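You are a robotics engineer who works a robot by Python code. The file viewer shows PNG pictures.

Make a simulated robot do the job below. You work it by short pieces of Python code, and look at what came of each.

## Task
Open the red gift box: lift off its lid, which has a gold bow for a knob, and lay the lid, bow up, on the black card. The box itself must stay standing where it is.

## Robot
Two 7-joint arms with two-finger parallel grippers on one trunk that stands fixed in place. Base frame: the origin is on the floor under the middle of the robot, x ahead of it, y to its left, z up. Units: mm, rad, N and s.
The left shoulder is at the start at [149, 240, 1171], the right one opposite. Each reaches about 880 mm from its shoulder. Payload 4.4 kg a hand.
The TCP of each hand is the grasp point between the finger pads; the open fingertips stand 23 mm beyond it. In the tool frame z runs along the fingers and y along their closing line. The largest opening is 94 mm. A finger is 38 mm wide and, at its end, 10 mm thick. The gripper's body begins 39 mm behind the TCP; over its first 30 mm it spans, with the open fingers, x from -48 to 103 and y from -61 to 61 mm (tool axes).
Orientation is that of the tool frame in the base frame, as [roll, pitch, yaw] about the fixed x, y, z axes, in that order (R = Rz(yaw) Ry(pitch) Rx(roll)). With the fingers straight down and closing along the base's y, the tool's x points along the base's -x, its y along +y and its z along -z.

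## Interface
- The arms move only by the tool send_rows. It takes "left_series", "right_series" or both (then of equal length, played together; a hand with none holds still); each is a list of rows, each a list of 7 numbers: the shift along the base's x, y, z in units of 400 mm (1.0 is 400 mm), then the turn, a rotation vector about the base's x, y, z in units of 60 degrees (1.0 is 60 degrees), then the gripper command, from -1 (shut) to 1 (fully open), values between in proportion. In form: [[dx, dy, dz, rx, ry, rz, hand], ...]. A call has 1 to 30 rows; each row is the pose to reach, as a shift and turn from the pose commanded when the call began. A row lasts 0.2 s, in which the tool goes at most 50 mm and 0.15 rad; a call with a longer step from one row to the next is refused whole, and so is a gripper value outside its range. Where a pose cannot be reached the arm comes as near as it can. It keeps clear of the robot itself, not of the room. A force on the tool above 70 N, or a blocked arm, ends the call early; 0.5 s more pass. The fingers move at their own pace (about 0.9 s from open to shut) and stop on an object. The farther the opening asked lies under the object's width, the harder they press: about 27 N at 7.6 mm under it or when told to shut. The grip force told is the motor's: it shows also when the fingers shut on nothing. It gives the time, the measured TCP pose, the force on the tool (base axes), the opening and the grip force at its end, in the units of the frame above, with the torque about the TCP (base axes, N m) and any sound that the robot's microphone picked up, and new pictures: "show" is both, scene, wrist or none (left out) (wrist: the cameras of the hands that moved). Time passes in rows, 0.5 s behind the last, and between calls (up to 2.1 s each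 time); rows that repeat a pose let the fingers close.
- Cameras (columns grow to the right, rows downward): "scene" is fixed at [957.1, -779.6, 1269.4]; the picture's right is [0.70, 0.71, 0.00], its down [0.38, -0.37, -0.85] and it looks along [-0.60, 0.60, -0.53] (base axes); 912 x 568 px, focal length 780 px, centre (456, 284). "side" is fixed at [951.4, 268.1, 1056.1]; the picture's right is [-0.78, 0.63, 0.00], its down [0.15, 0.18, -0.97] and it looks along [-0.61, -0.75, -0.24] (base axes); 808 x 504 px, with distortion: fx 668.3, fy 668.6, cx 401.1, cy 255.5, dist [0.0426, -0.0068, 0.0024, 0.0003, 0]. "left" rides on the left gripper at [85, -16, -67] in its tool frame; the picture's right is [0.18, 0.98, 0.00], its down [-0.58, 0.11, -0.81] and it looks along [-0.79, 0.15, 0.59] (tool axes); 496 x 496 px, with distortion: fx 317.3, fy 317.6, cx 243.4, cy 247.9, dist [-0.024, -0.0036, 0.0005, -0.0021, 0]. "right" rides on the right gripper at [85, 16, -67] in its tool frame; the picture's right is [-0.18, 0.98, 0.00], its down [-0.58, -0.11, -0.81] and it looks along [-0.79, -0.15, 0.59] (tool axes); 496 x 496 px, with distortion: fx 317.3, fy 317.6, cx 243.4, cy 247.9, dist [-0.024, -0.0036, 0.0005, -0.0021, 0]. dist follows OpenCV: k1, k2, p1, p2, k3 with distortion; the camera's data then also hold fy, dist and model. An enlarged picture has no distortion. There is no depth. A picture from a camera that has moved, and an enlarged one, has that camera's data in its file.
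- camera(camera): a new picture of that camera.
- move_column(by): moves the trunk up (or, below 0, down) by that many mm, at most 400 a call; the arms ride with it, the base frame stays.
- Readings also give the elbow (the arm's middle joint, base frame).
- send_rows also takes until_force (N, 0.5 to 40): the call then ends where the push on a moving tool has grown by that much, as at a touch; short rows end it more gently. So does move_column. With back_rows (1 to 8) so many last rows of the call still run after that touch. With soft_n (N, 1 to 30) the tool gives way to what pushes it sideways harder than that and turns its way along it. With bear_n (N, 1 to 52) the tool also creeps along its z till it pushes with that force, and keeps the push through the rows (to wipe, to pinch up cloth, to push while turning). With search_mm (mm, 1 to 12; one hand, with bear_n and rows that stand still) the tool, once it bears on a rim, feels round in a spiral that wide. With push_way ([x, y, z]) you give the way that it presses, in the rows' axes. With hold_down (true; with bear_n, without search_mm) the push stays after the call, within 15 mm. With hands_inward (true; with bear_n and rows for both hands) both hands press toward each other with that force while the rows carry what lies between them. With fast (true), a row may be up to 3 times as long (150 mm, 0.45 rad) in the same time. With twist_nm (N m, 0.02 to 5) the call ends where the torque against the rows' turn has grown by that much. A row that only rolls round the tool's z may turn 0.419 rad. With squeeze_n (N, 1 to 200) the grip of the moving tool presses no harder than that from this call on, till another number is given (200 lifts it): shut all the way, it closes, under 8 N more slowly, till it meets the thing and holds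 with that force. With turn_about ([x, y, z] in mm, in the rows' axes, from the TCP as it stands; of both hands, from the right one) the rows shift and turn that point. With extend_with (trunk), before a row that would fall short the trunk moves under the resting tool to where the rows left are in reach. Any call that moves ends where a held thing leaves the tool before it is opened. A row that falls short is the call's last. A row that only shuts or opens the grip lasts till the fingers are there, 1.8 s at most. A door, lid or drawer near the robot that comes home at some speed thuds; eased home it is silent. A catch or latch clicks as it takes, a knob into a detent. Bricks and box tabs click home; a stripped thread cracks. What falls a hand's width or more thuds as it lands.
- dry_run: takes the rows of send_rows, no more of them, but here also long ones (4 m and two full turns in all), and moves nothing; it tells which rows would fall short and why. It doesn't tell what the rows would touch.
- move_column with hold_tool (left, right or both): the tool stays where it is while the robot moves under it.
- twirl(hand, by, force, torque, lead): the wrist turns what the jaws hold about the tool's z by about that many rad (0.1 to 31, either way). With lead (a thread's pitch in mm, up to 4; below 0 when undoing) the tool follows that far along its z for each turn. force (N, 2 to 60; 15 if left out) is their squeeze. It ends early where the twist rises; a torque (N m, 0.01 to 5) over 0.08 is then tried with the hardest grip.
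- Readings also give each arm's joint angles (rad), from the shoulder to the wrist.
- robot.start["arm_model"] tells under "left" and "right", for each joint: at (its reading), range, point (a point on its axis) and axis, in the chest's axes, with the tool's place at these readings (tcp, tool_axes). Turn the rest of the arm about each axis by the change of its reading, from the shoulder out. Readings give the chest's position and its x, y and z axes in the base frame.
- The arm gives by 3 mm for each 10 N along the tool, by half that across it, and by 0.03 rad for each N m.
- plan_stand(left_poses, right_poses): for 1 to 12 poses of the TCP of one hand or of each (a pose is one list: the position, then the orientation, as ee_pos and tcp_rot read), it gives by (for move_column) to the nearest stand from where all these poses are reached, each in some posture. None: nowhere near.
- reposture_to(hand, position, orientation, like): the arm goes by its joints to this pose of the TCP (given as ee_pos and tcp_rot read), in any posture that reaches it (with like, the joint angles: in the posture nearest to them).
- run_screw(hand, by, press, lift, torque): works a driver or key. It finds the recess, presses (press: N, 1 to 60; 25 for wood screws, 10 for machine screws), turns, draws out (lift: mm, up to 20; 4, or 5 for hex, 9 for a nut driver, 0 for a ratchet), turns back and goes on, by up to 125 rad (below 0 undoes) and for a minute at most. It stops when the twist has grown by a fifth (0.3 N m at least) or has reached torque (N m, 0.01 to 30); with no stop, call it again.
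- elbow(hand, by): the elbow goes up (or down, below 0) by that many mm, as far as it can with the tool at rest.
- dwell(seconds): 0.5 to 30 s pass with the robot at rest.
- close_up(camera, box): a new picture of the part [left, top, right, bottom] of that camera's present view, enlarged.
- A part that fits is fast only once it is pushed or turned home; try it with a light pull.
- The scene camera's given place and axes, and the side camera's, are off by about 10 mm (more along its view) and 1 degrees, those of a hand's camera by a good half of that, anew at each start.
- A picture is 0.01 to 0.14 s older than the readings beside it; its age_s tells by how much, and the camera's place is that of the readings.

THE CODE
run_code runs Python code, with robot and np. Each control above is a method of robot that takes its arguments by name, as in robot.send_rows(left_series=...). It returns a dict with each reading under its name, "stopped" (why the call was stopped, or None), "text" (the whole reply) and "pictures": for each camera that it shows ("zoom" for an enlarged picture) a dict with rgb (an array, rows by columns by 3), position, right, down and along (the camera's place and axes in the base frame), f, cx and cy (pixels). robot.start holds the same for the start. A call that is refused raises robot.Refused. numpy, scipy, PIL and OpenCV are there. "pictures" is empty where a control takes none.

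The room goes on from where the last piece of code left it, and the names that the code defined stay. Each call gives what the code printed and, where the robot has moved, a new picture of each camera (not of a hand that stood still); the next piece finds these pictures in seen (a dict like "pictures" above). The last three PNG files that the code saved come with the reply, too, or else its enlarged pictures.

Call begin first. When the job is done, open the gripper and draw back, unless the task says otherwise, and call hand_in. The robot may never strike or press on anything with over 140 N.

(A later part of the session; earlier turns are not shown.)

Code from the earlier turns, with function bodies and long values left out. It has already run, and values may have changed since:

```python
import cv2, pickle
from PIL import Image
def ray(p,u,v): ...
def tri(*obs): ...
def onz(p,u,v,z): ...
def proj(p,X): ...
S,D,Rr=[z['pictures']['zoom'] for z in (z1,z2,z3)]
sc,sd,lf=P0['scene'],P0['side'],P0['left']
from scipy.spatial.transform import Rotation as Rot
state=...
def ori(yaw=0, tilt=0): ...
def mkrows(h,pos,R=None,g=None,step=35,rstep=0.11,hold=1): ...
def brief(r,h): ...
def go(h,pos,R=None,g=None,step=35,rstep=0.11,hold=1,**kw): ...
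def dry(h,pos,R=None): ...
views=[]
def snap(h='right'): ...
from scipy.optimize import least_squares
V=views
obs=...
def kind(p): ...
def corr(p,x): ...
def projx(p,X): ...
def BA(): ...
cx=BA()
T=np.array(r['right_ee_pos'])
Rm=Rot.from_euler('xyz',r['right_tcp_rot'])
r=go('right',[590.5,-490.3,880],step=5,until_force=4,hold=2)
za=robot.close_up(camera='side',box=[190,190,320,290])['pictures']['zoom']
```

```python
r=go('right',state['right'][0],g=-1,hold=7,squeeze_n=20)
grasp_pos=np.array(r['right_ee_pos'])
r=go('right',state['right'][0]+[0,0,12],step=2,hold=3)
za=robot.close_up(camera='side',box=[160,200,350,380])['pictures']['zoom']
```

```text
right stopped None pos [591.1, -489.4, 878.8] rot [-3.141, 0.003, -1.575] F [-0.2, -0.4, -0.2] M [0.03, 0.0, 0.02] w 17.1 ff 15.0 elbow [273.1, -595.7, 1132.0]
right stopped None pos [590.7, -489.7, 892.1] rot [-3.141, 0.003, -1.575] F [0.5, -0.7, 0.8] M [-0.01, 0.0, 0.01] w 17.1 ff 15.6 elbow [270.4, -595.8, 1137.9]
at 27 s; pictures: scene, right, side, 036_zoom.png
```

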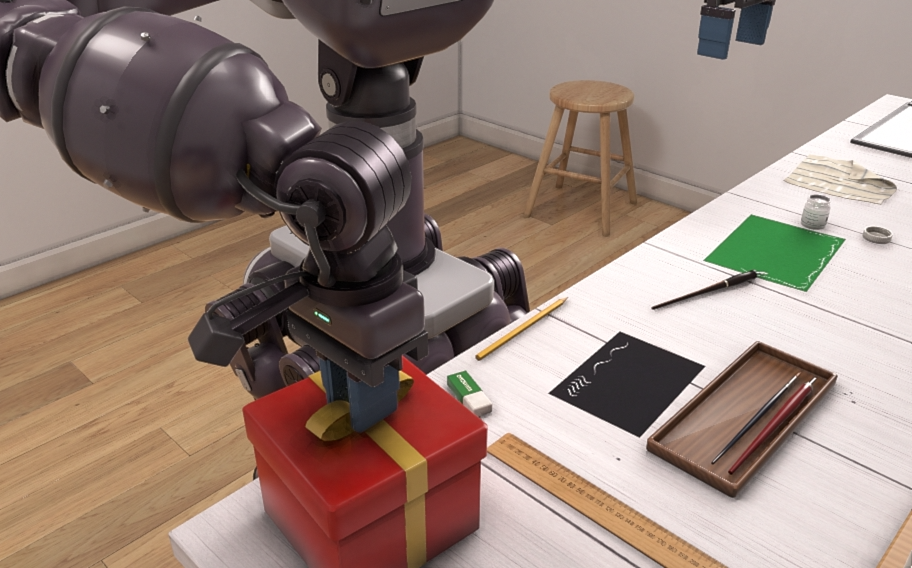

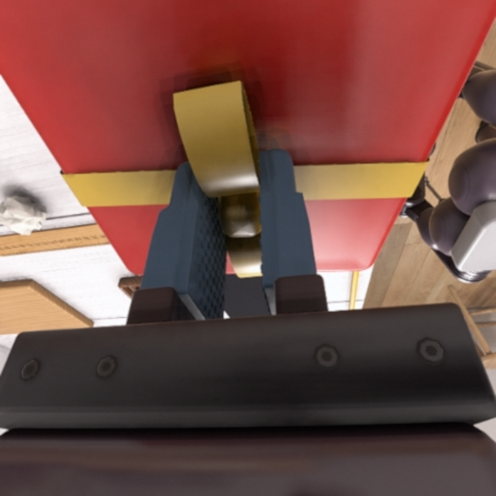

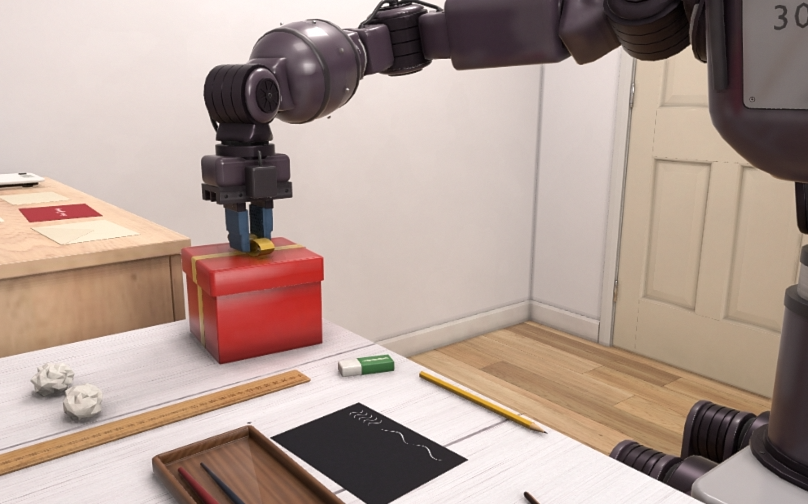

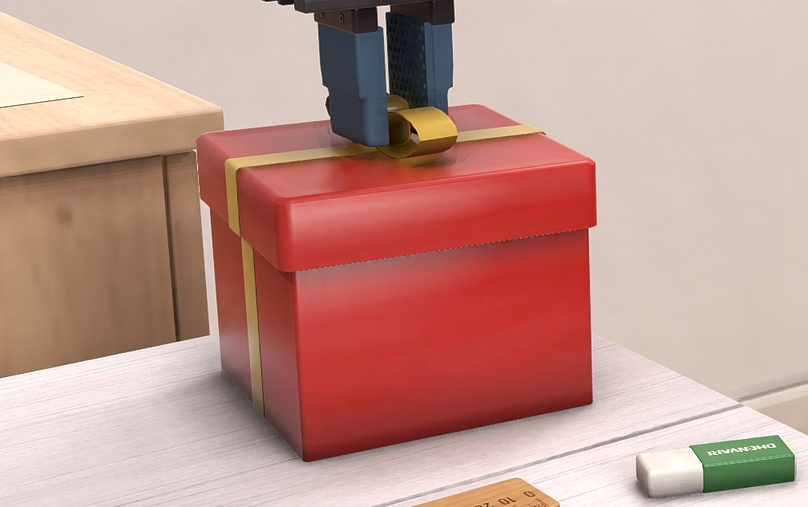

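```python
zb=robot.close_up(camera='scene',box=[220,330,520,568])['pictures']['zoom']
c=corr(za,cx);c0=corr(D,cx)
for n,(a,b) in {'b++':((325,457),(305,461)),'b-+':((625,379),(592,403)),'b+-':((188,362),(221,372))}.items():
    print(n,onz(c0,*a,754),onz(c,*b,754))
print([onz(c,*q,865) for q in [(285,201),(198,138),(475,105),(594,161)]])
```

```text
b++ [ 655.2 -425.3  754. ] [ 663.8 -433.9  754. ]
b-+ [ 526.9 -426.   754. ] [ 536.2 -418.1  754. ]
b+- [ 657.9 -549.1  754. ] [ 651.6 -554.3  754. ]
[array([ 666.3, -432.1,  865. ]), array([ 654. , -555.8,  865. ]), array([ 521.5, -544.1,  865. ]), array([ 534.5, -415.1,  865. ])]
at 27 s; pictures: 038_zoom.png
```

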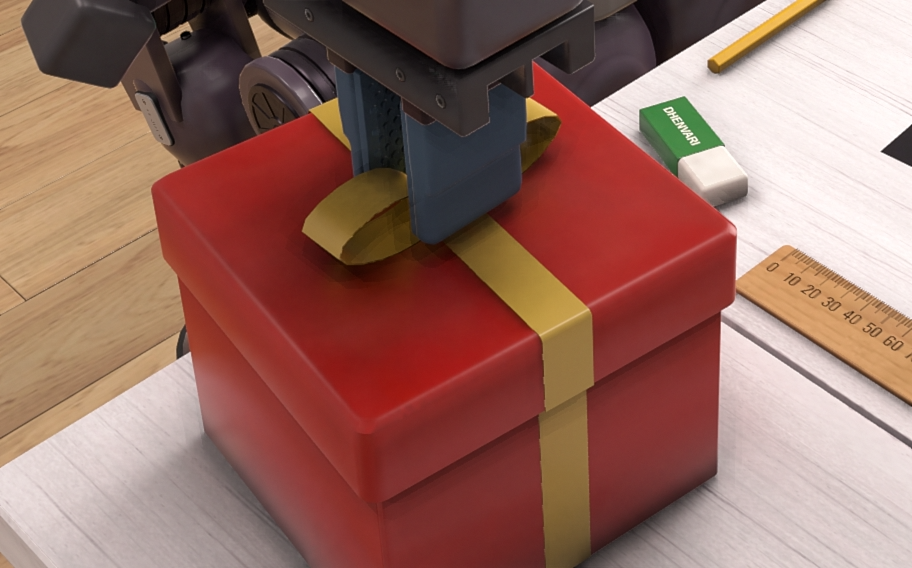

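```python
r=go('right',state['right'][0],ori(97.5),rstep=0.015,hold=2)
za=robot.close_up(camera='side',box=[160,200,350,380])['pictures']['zoom']
r=go('right',state['right'][0]+[0,0,30],step=2.5,hold=3)
zb=robot.close_up(camera='side',box=[160,200,350,380])['pictures']['zoom']
```

```text
right stopped None pos [590.0, -490.4, 891.5] rot [-3.141, 0.005, -1.439] F [-0.4, 1.0, 0.5] M [0.02, 0.0, 0.03] w 17.1 ff 15.9 elbow [269.2, -593.9, 1140.3]
right stopped None pos [591.6, -490.6, 921.4] rot [-3.141, 0.005, -1.439] F [-0.4, 0.2, -0.5] M [0.01, 0.0, -0.01] w 17.1 ff 15.9 elbow [267.8, -596.6, 1155.0]
at 32 s; pictures: scene, right, side, 040_zoom.png, 042_zoom.png
```

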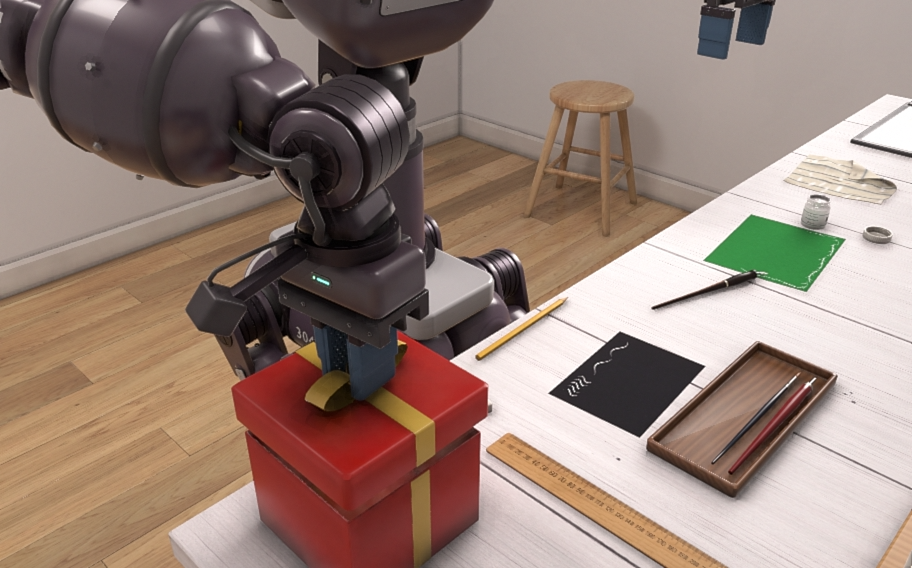

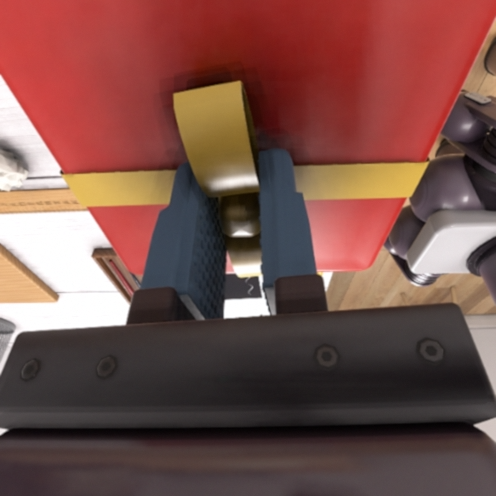

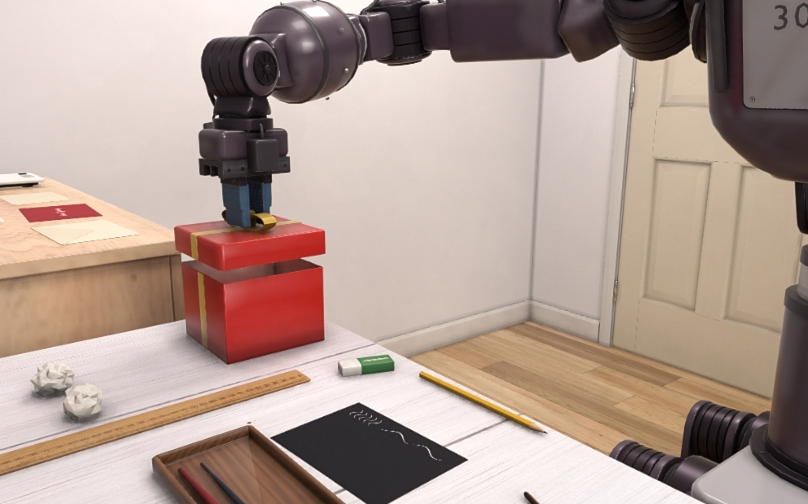

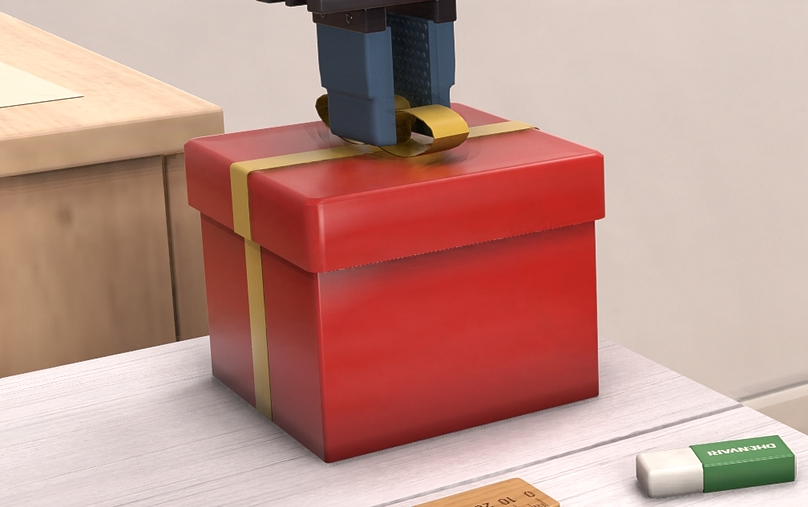

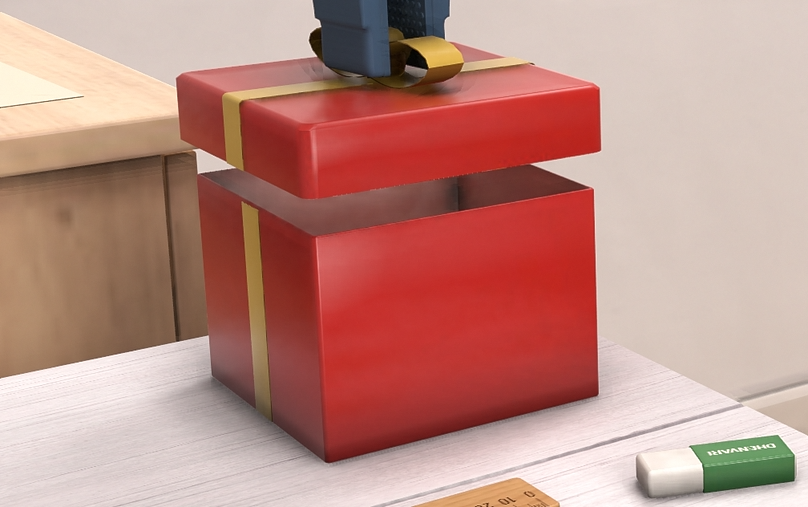

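```python
r=go('right',[591,-490,945],step=10)
dry('right',[633,-178,945])
r=go('right',[633,-178,945],step=20)
r=go('right',[633,-178,835],step=12,hold=2)
za=robot.close_up(camera='side',box=[200,300,520,504])['pictures']['zoom']
zb=robot.close_up(camera='scene',box=[500,270,800,480])['pictures']['zoom']
```

```text
right stopped None pos [592.1, -489.8, 945.1] rot [-3.141, 0.005, -1.439] F [-0.4, 0.2, -0.6] M [-0.02, -0.01, -0.02] w 17.1 ff 15.3 elbow [265.8, -596.5, 1163.8]
every row is in reach
right stopped None pos [636.3, -177.5, 944.2] rot [-3.141, 0.005, -1.439] F [0.7, -0.4, -0.7] M [-0.03, 0.0, -0.02] w 17.1 ff 15.3 elbow [437.5, -458.2, 1069.6]
right stopped None pos [634.2, -178.7, 834.2] rot [-3.141, 0.005, -1.439] F [0.5, -0.1, 0.1] M [-0.01, 0.02, 0.02] w 17.1 ff 14.9 elbow [418.8, -451.1, 1018.8]
at 39 s; pictures: scene, right, side, 048_zoom.png, 049_zoom.png
```

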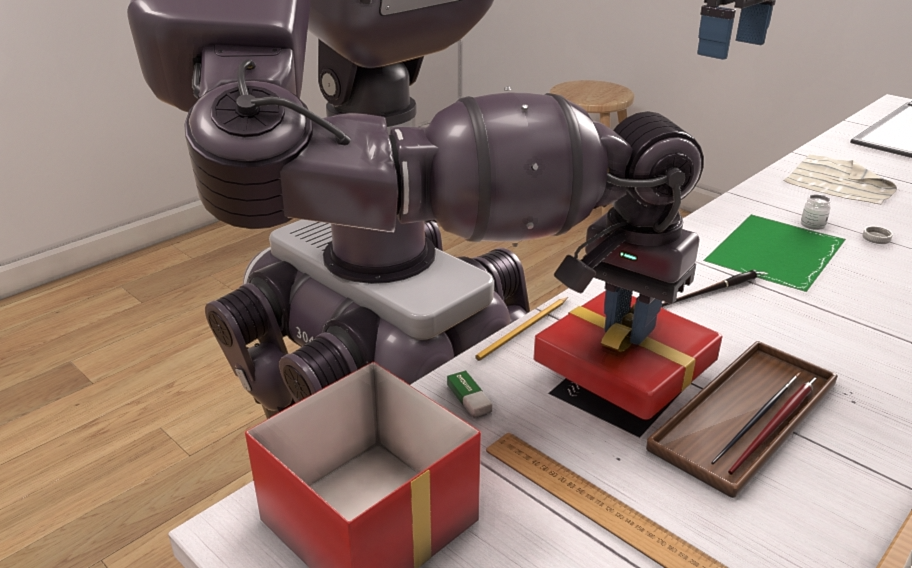

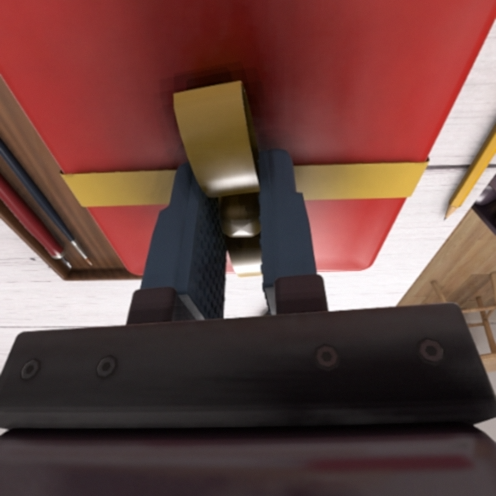

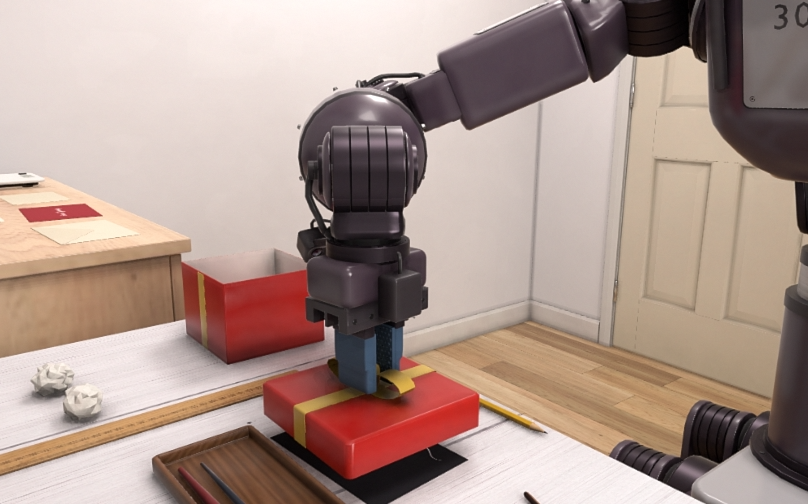

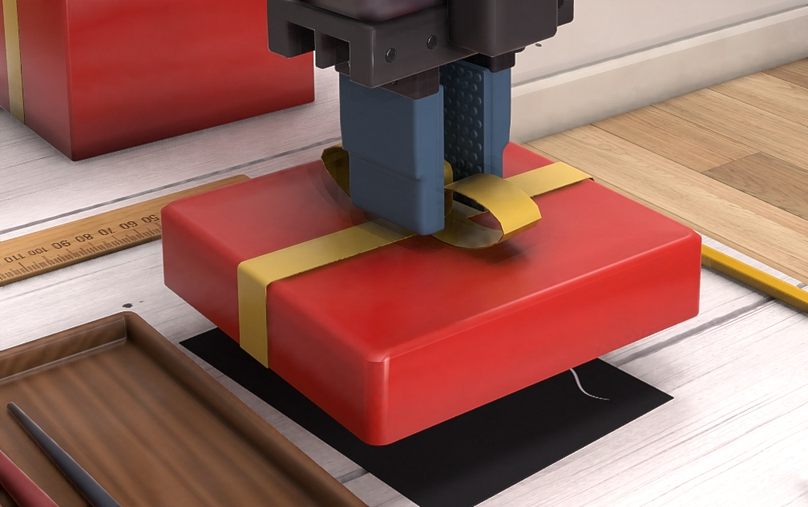

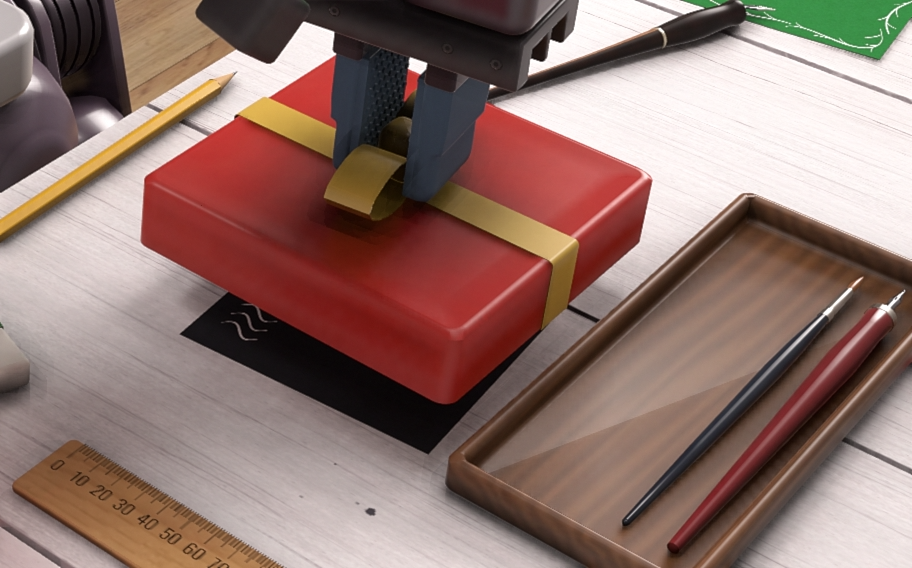

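```python
a,b=corr(za,cx),corr(zb,cx)
print('lid low ++',tri((a,378,446),(b,641,241)))
print('lid low +-',tri((a,164,283),(b,448,404)))
print('lid low --',onz(b,141,243,780),'-+',onz(a,699,315,780))
print('tray top',tri((a,131,311),(b,449,459)),' bottom',onz(b,446,485,755), 'far', onz(b,745,194,767))
print('card',onz(a,178,343,755.5),onz(b,430,454,755.5),onz(b,180,335,755.5),onz(a,674,398,755.5))
```

```text
lid low ++ (array([ 702.3, -113.1,  780.9]), [0.7, 0.7])
lid low +- (array([ 702.5, -247.2,  780.3]), [0.5, 0.5])
lid low -- [ 567.5 -248.2  780. ] -+ [ 567.1 -113.6  780. ]
tray top (array([ 711.1, -257.4,  767.7]), [0.3, 0.3])  bottom [ 710.7 -255.9  755. ] far [709.7 -34.7 767. ]
card [ 698.9 -246.2  755.5] [ 698.4 -246.8  755.5] [ 594.8 -256.2  755.5] [ 582.2 -109.2  755.5]
at 39 s; pictures: none, as the robot has not moved
```

```python
r=go('right',[633,-177,816],step=5,until_force=4,hold=1)
if not r['stopped']:
    r=go('right',[633,-177,803],step=1,until_force=2.5,hold=0)
r=robot.dwell(seconds=0.6);brief(r,'right')
za=robot.close_up(camera='side',box=[200,300,520,504])['pictures']['zoom']
zb=robot.close_up(camera='scene',box=[500,270,800,480])['pictures']['zoom']
```

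```text
right stopped None pos [633.5, -177.2, 814.5] rot [-3.141, 0.005, -1.439] F [0.4, -0.8, -0.7] M [0.01, -0.03, 0.04] w 17.1 ff 16.0 elbow [417.0, -448.8, 1006.7]
right stopped stopped in row 10 (right hand): the force on the tool changed by as much as was asked; the commanded pose now lies on the row's line, as far along as the tool got pos [634.0, -177.0, 807.7] rot [3.14, 0.005, -1.439] F [-0.4, -0.1, 0.6] M [-0.09, 0.04, -0.02] w 17.1 ff 15.7 elbow [415.0, -447.1, 1005.8]
right stopped None pos [634.1, -177.0, 807.7] rot [3.14, 0.005, -1.439] F [-0.1, 0.9, -0.1] M [-0.01, 0.04, 0.01] w 17.1 ff 15.5 elbow [415.0, -447.1, 1005.8]
at 44 s; pictures: scene, right, side, 054_zoom.png, 055_zoom.png
```

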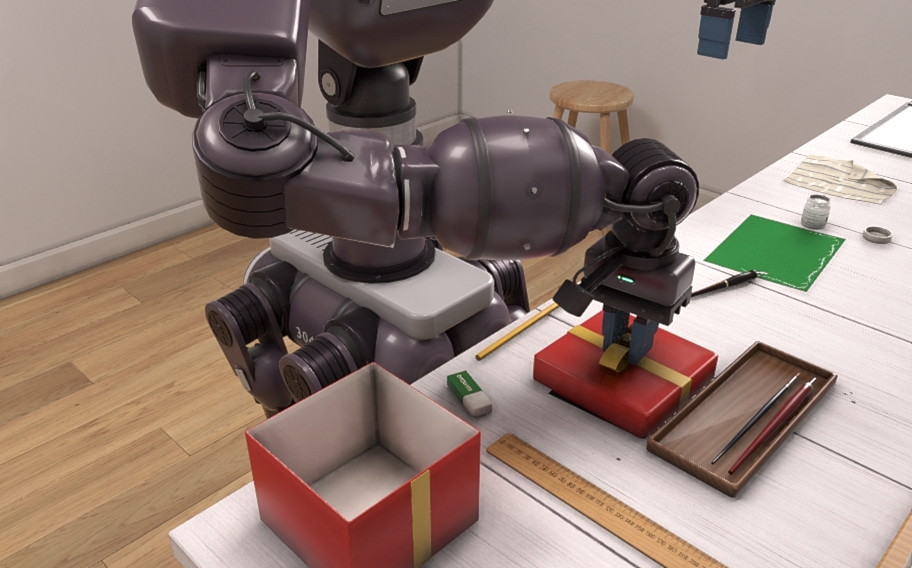

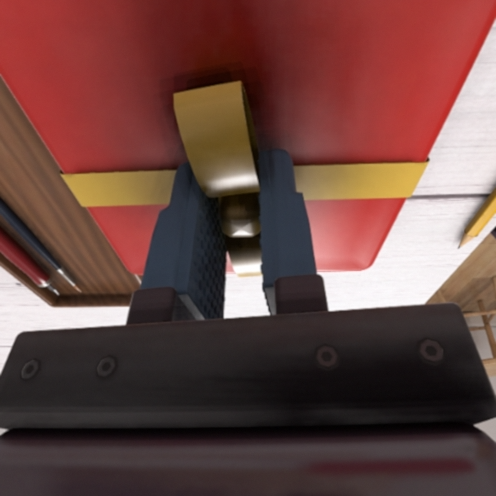

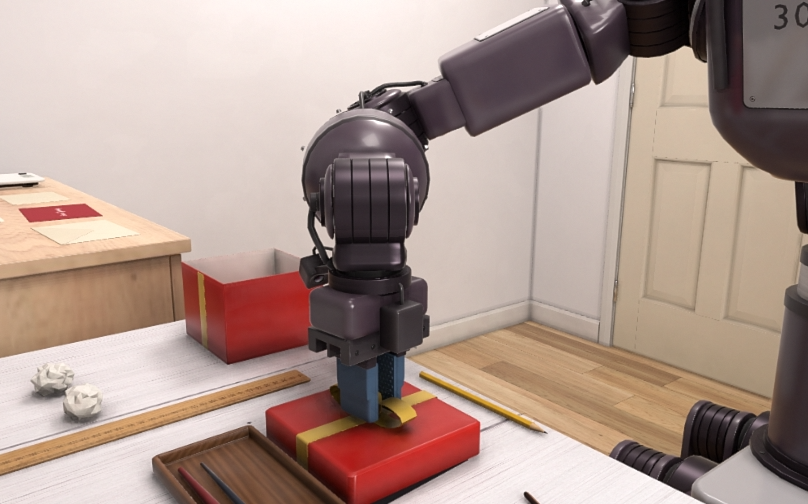

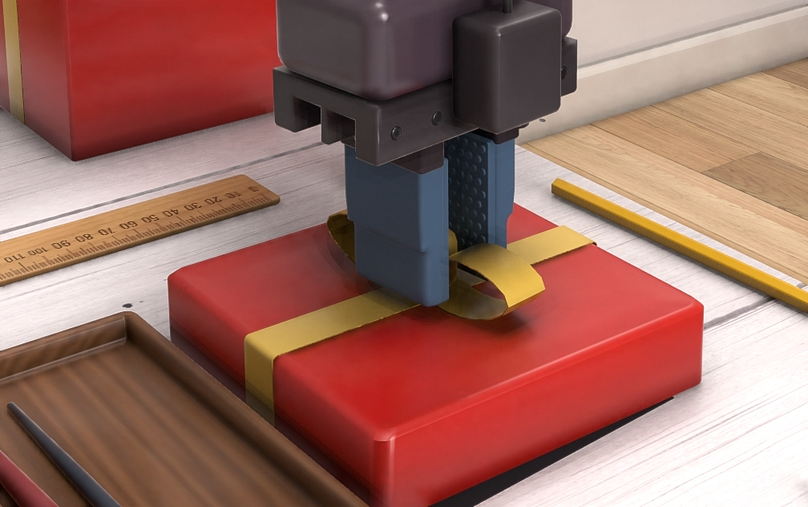

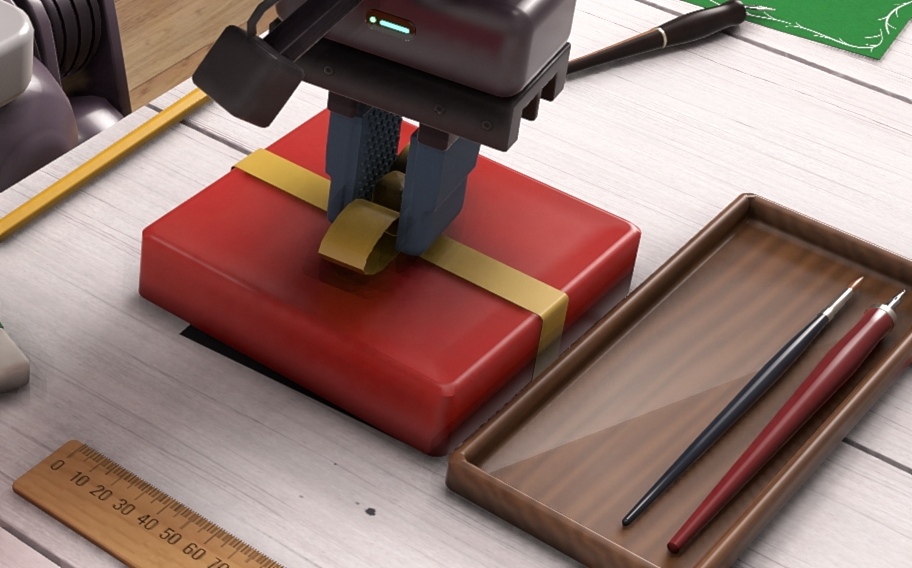

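```python
r=go('right',state['right'][0],g=0.3,hold=5)
r=go('right',state['right'][0]+[0,0,50],step=8)
r=go('right',[620,-215,960],g=1,step=25)
pv=snap()
Image.fromarray(pv['rgb']).resize((992,992),Image.LANCZOS).save('top.png')
r=go('right',[480,-380,1040],step=30)
za=robot.close_up(camera='side',box=[150,230,560,504])['pictures']['zoom']
zb=robot.close_up(camera='scene',box=[500,270,800,480])['pictures']['zoom']
Image.fromarray(za['rgb']).save('a.png');Image.fromarray(zb['rgb']).save('b.png')
```

```text
right stopped None pos [633.3, -177.1, 806.5] rot [-3.14, 0.003, -1.439] F [0.2, -0.3, 0.1] M [0.02, 0.0, -0.03] w 61.0 ff 0.1 elbow [414.3, -446.5, 1006.3]
right stopped None pos [634.0, -176.8, 857.9] rot [-3.14, 0.003, -1.439] F [-0.3, 0.2, 0.3] M [0.0, 0.0, -0.01] w 61.0 ff 0.0 elbow [422.9, -451.8, 1027.8]
right stopped None pos [619.3, -214.6, 959.0] rot [-3.14, 0.003, -1.439] F [-0.1, 0.4, -0.6] M [0.0, 0.03, -0.01] w 93.9 ff 0.0 elbow [414.9, -489.4, 1079.4]
right stopped None pos [479.3, -378.9, 1040.5] rot [-3.14, 0.003, -1.439] F [-0.2, 0.6, 0.4] M [-0.01, -0.01, -0.04] w 93.9 ff 0.1 elbow [217.1, -600.5, 1246.3]
at 51 s; pictures: scene, right, side, top.png, a.png, b.png
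```

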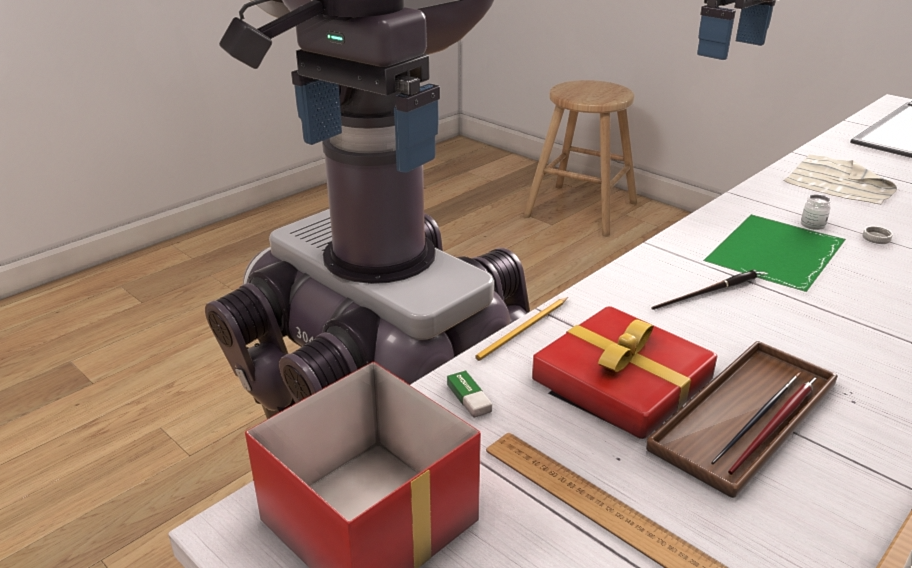

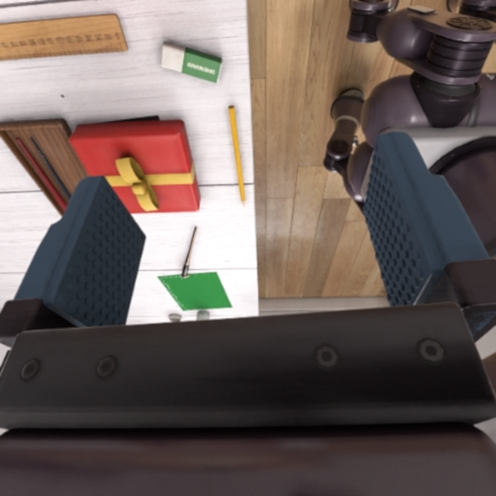

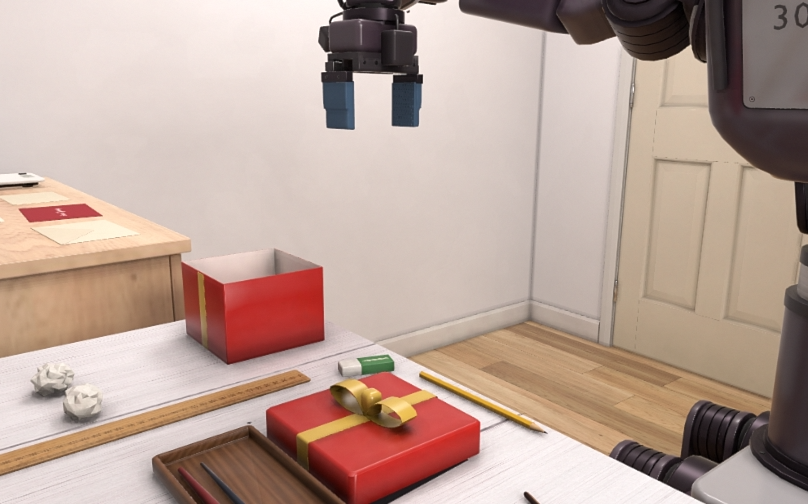

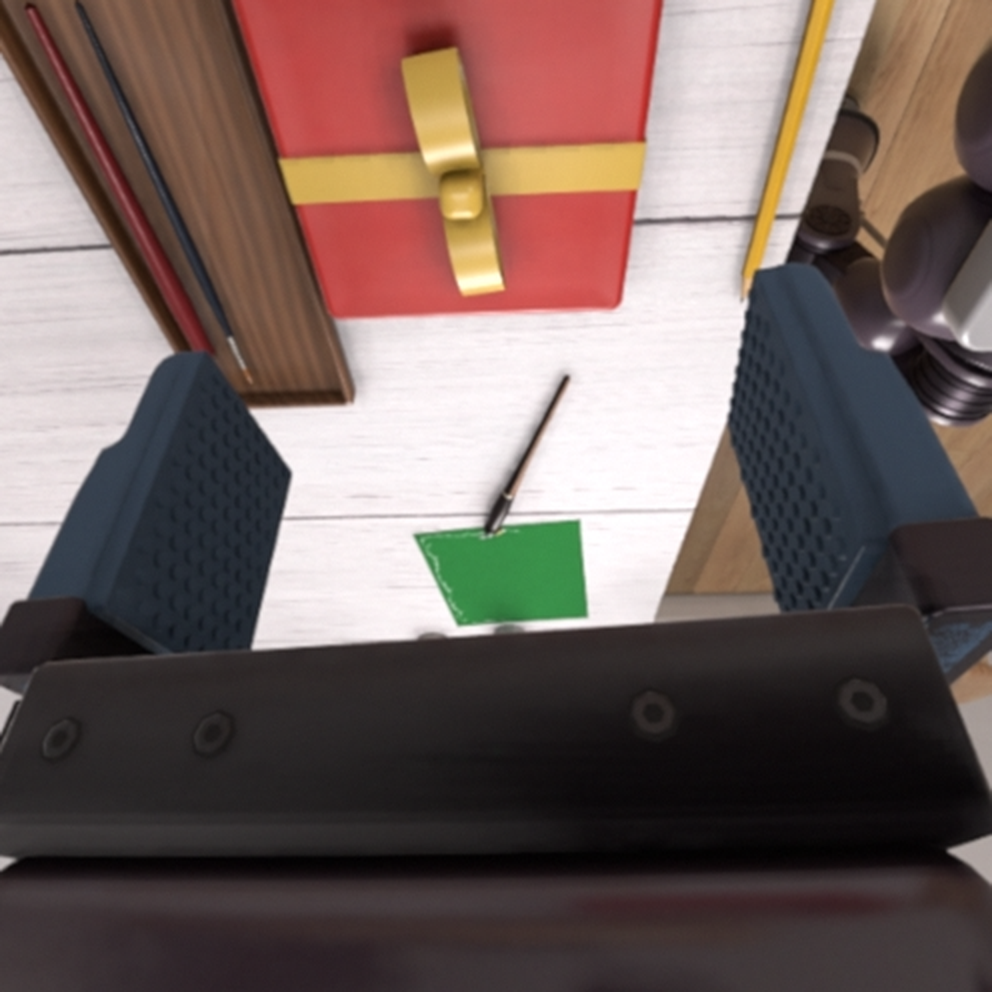

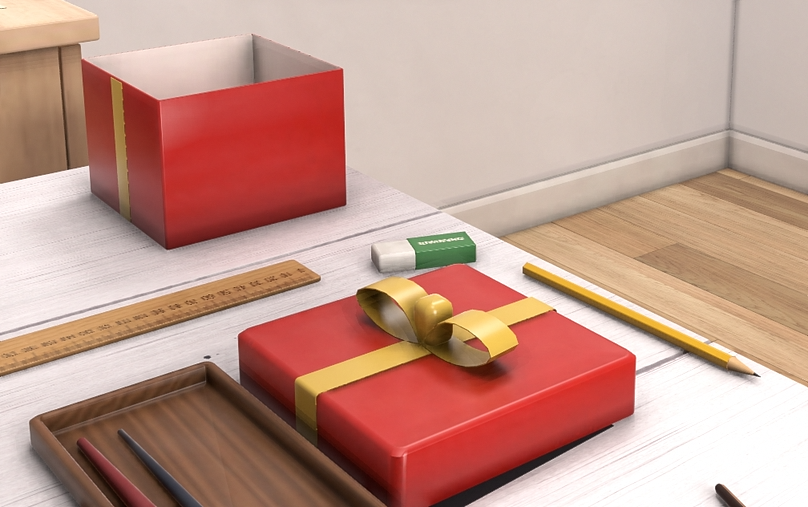

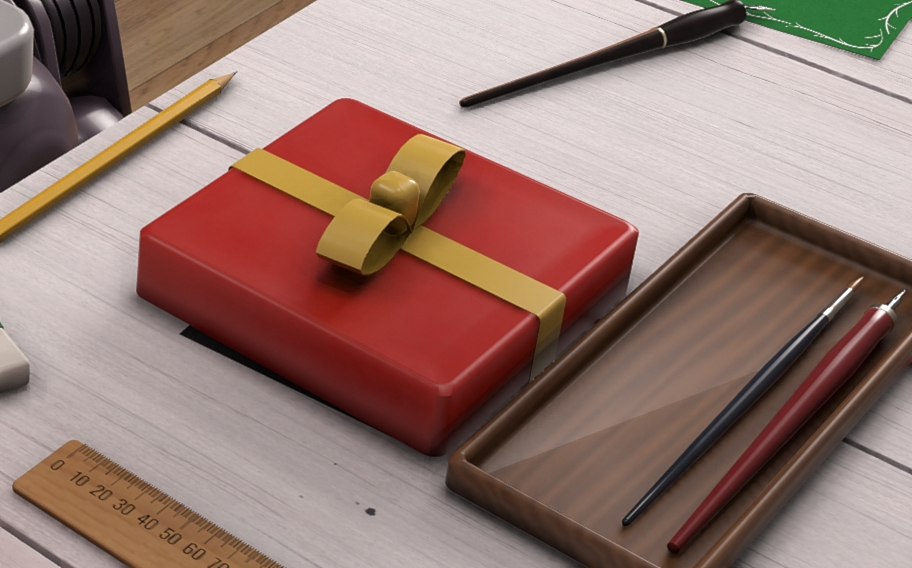

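Request:
hand_in()

```text
Handed in.
```

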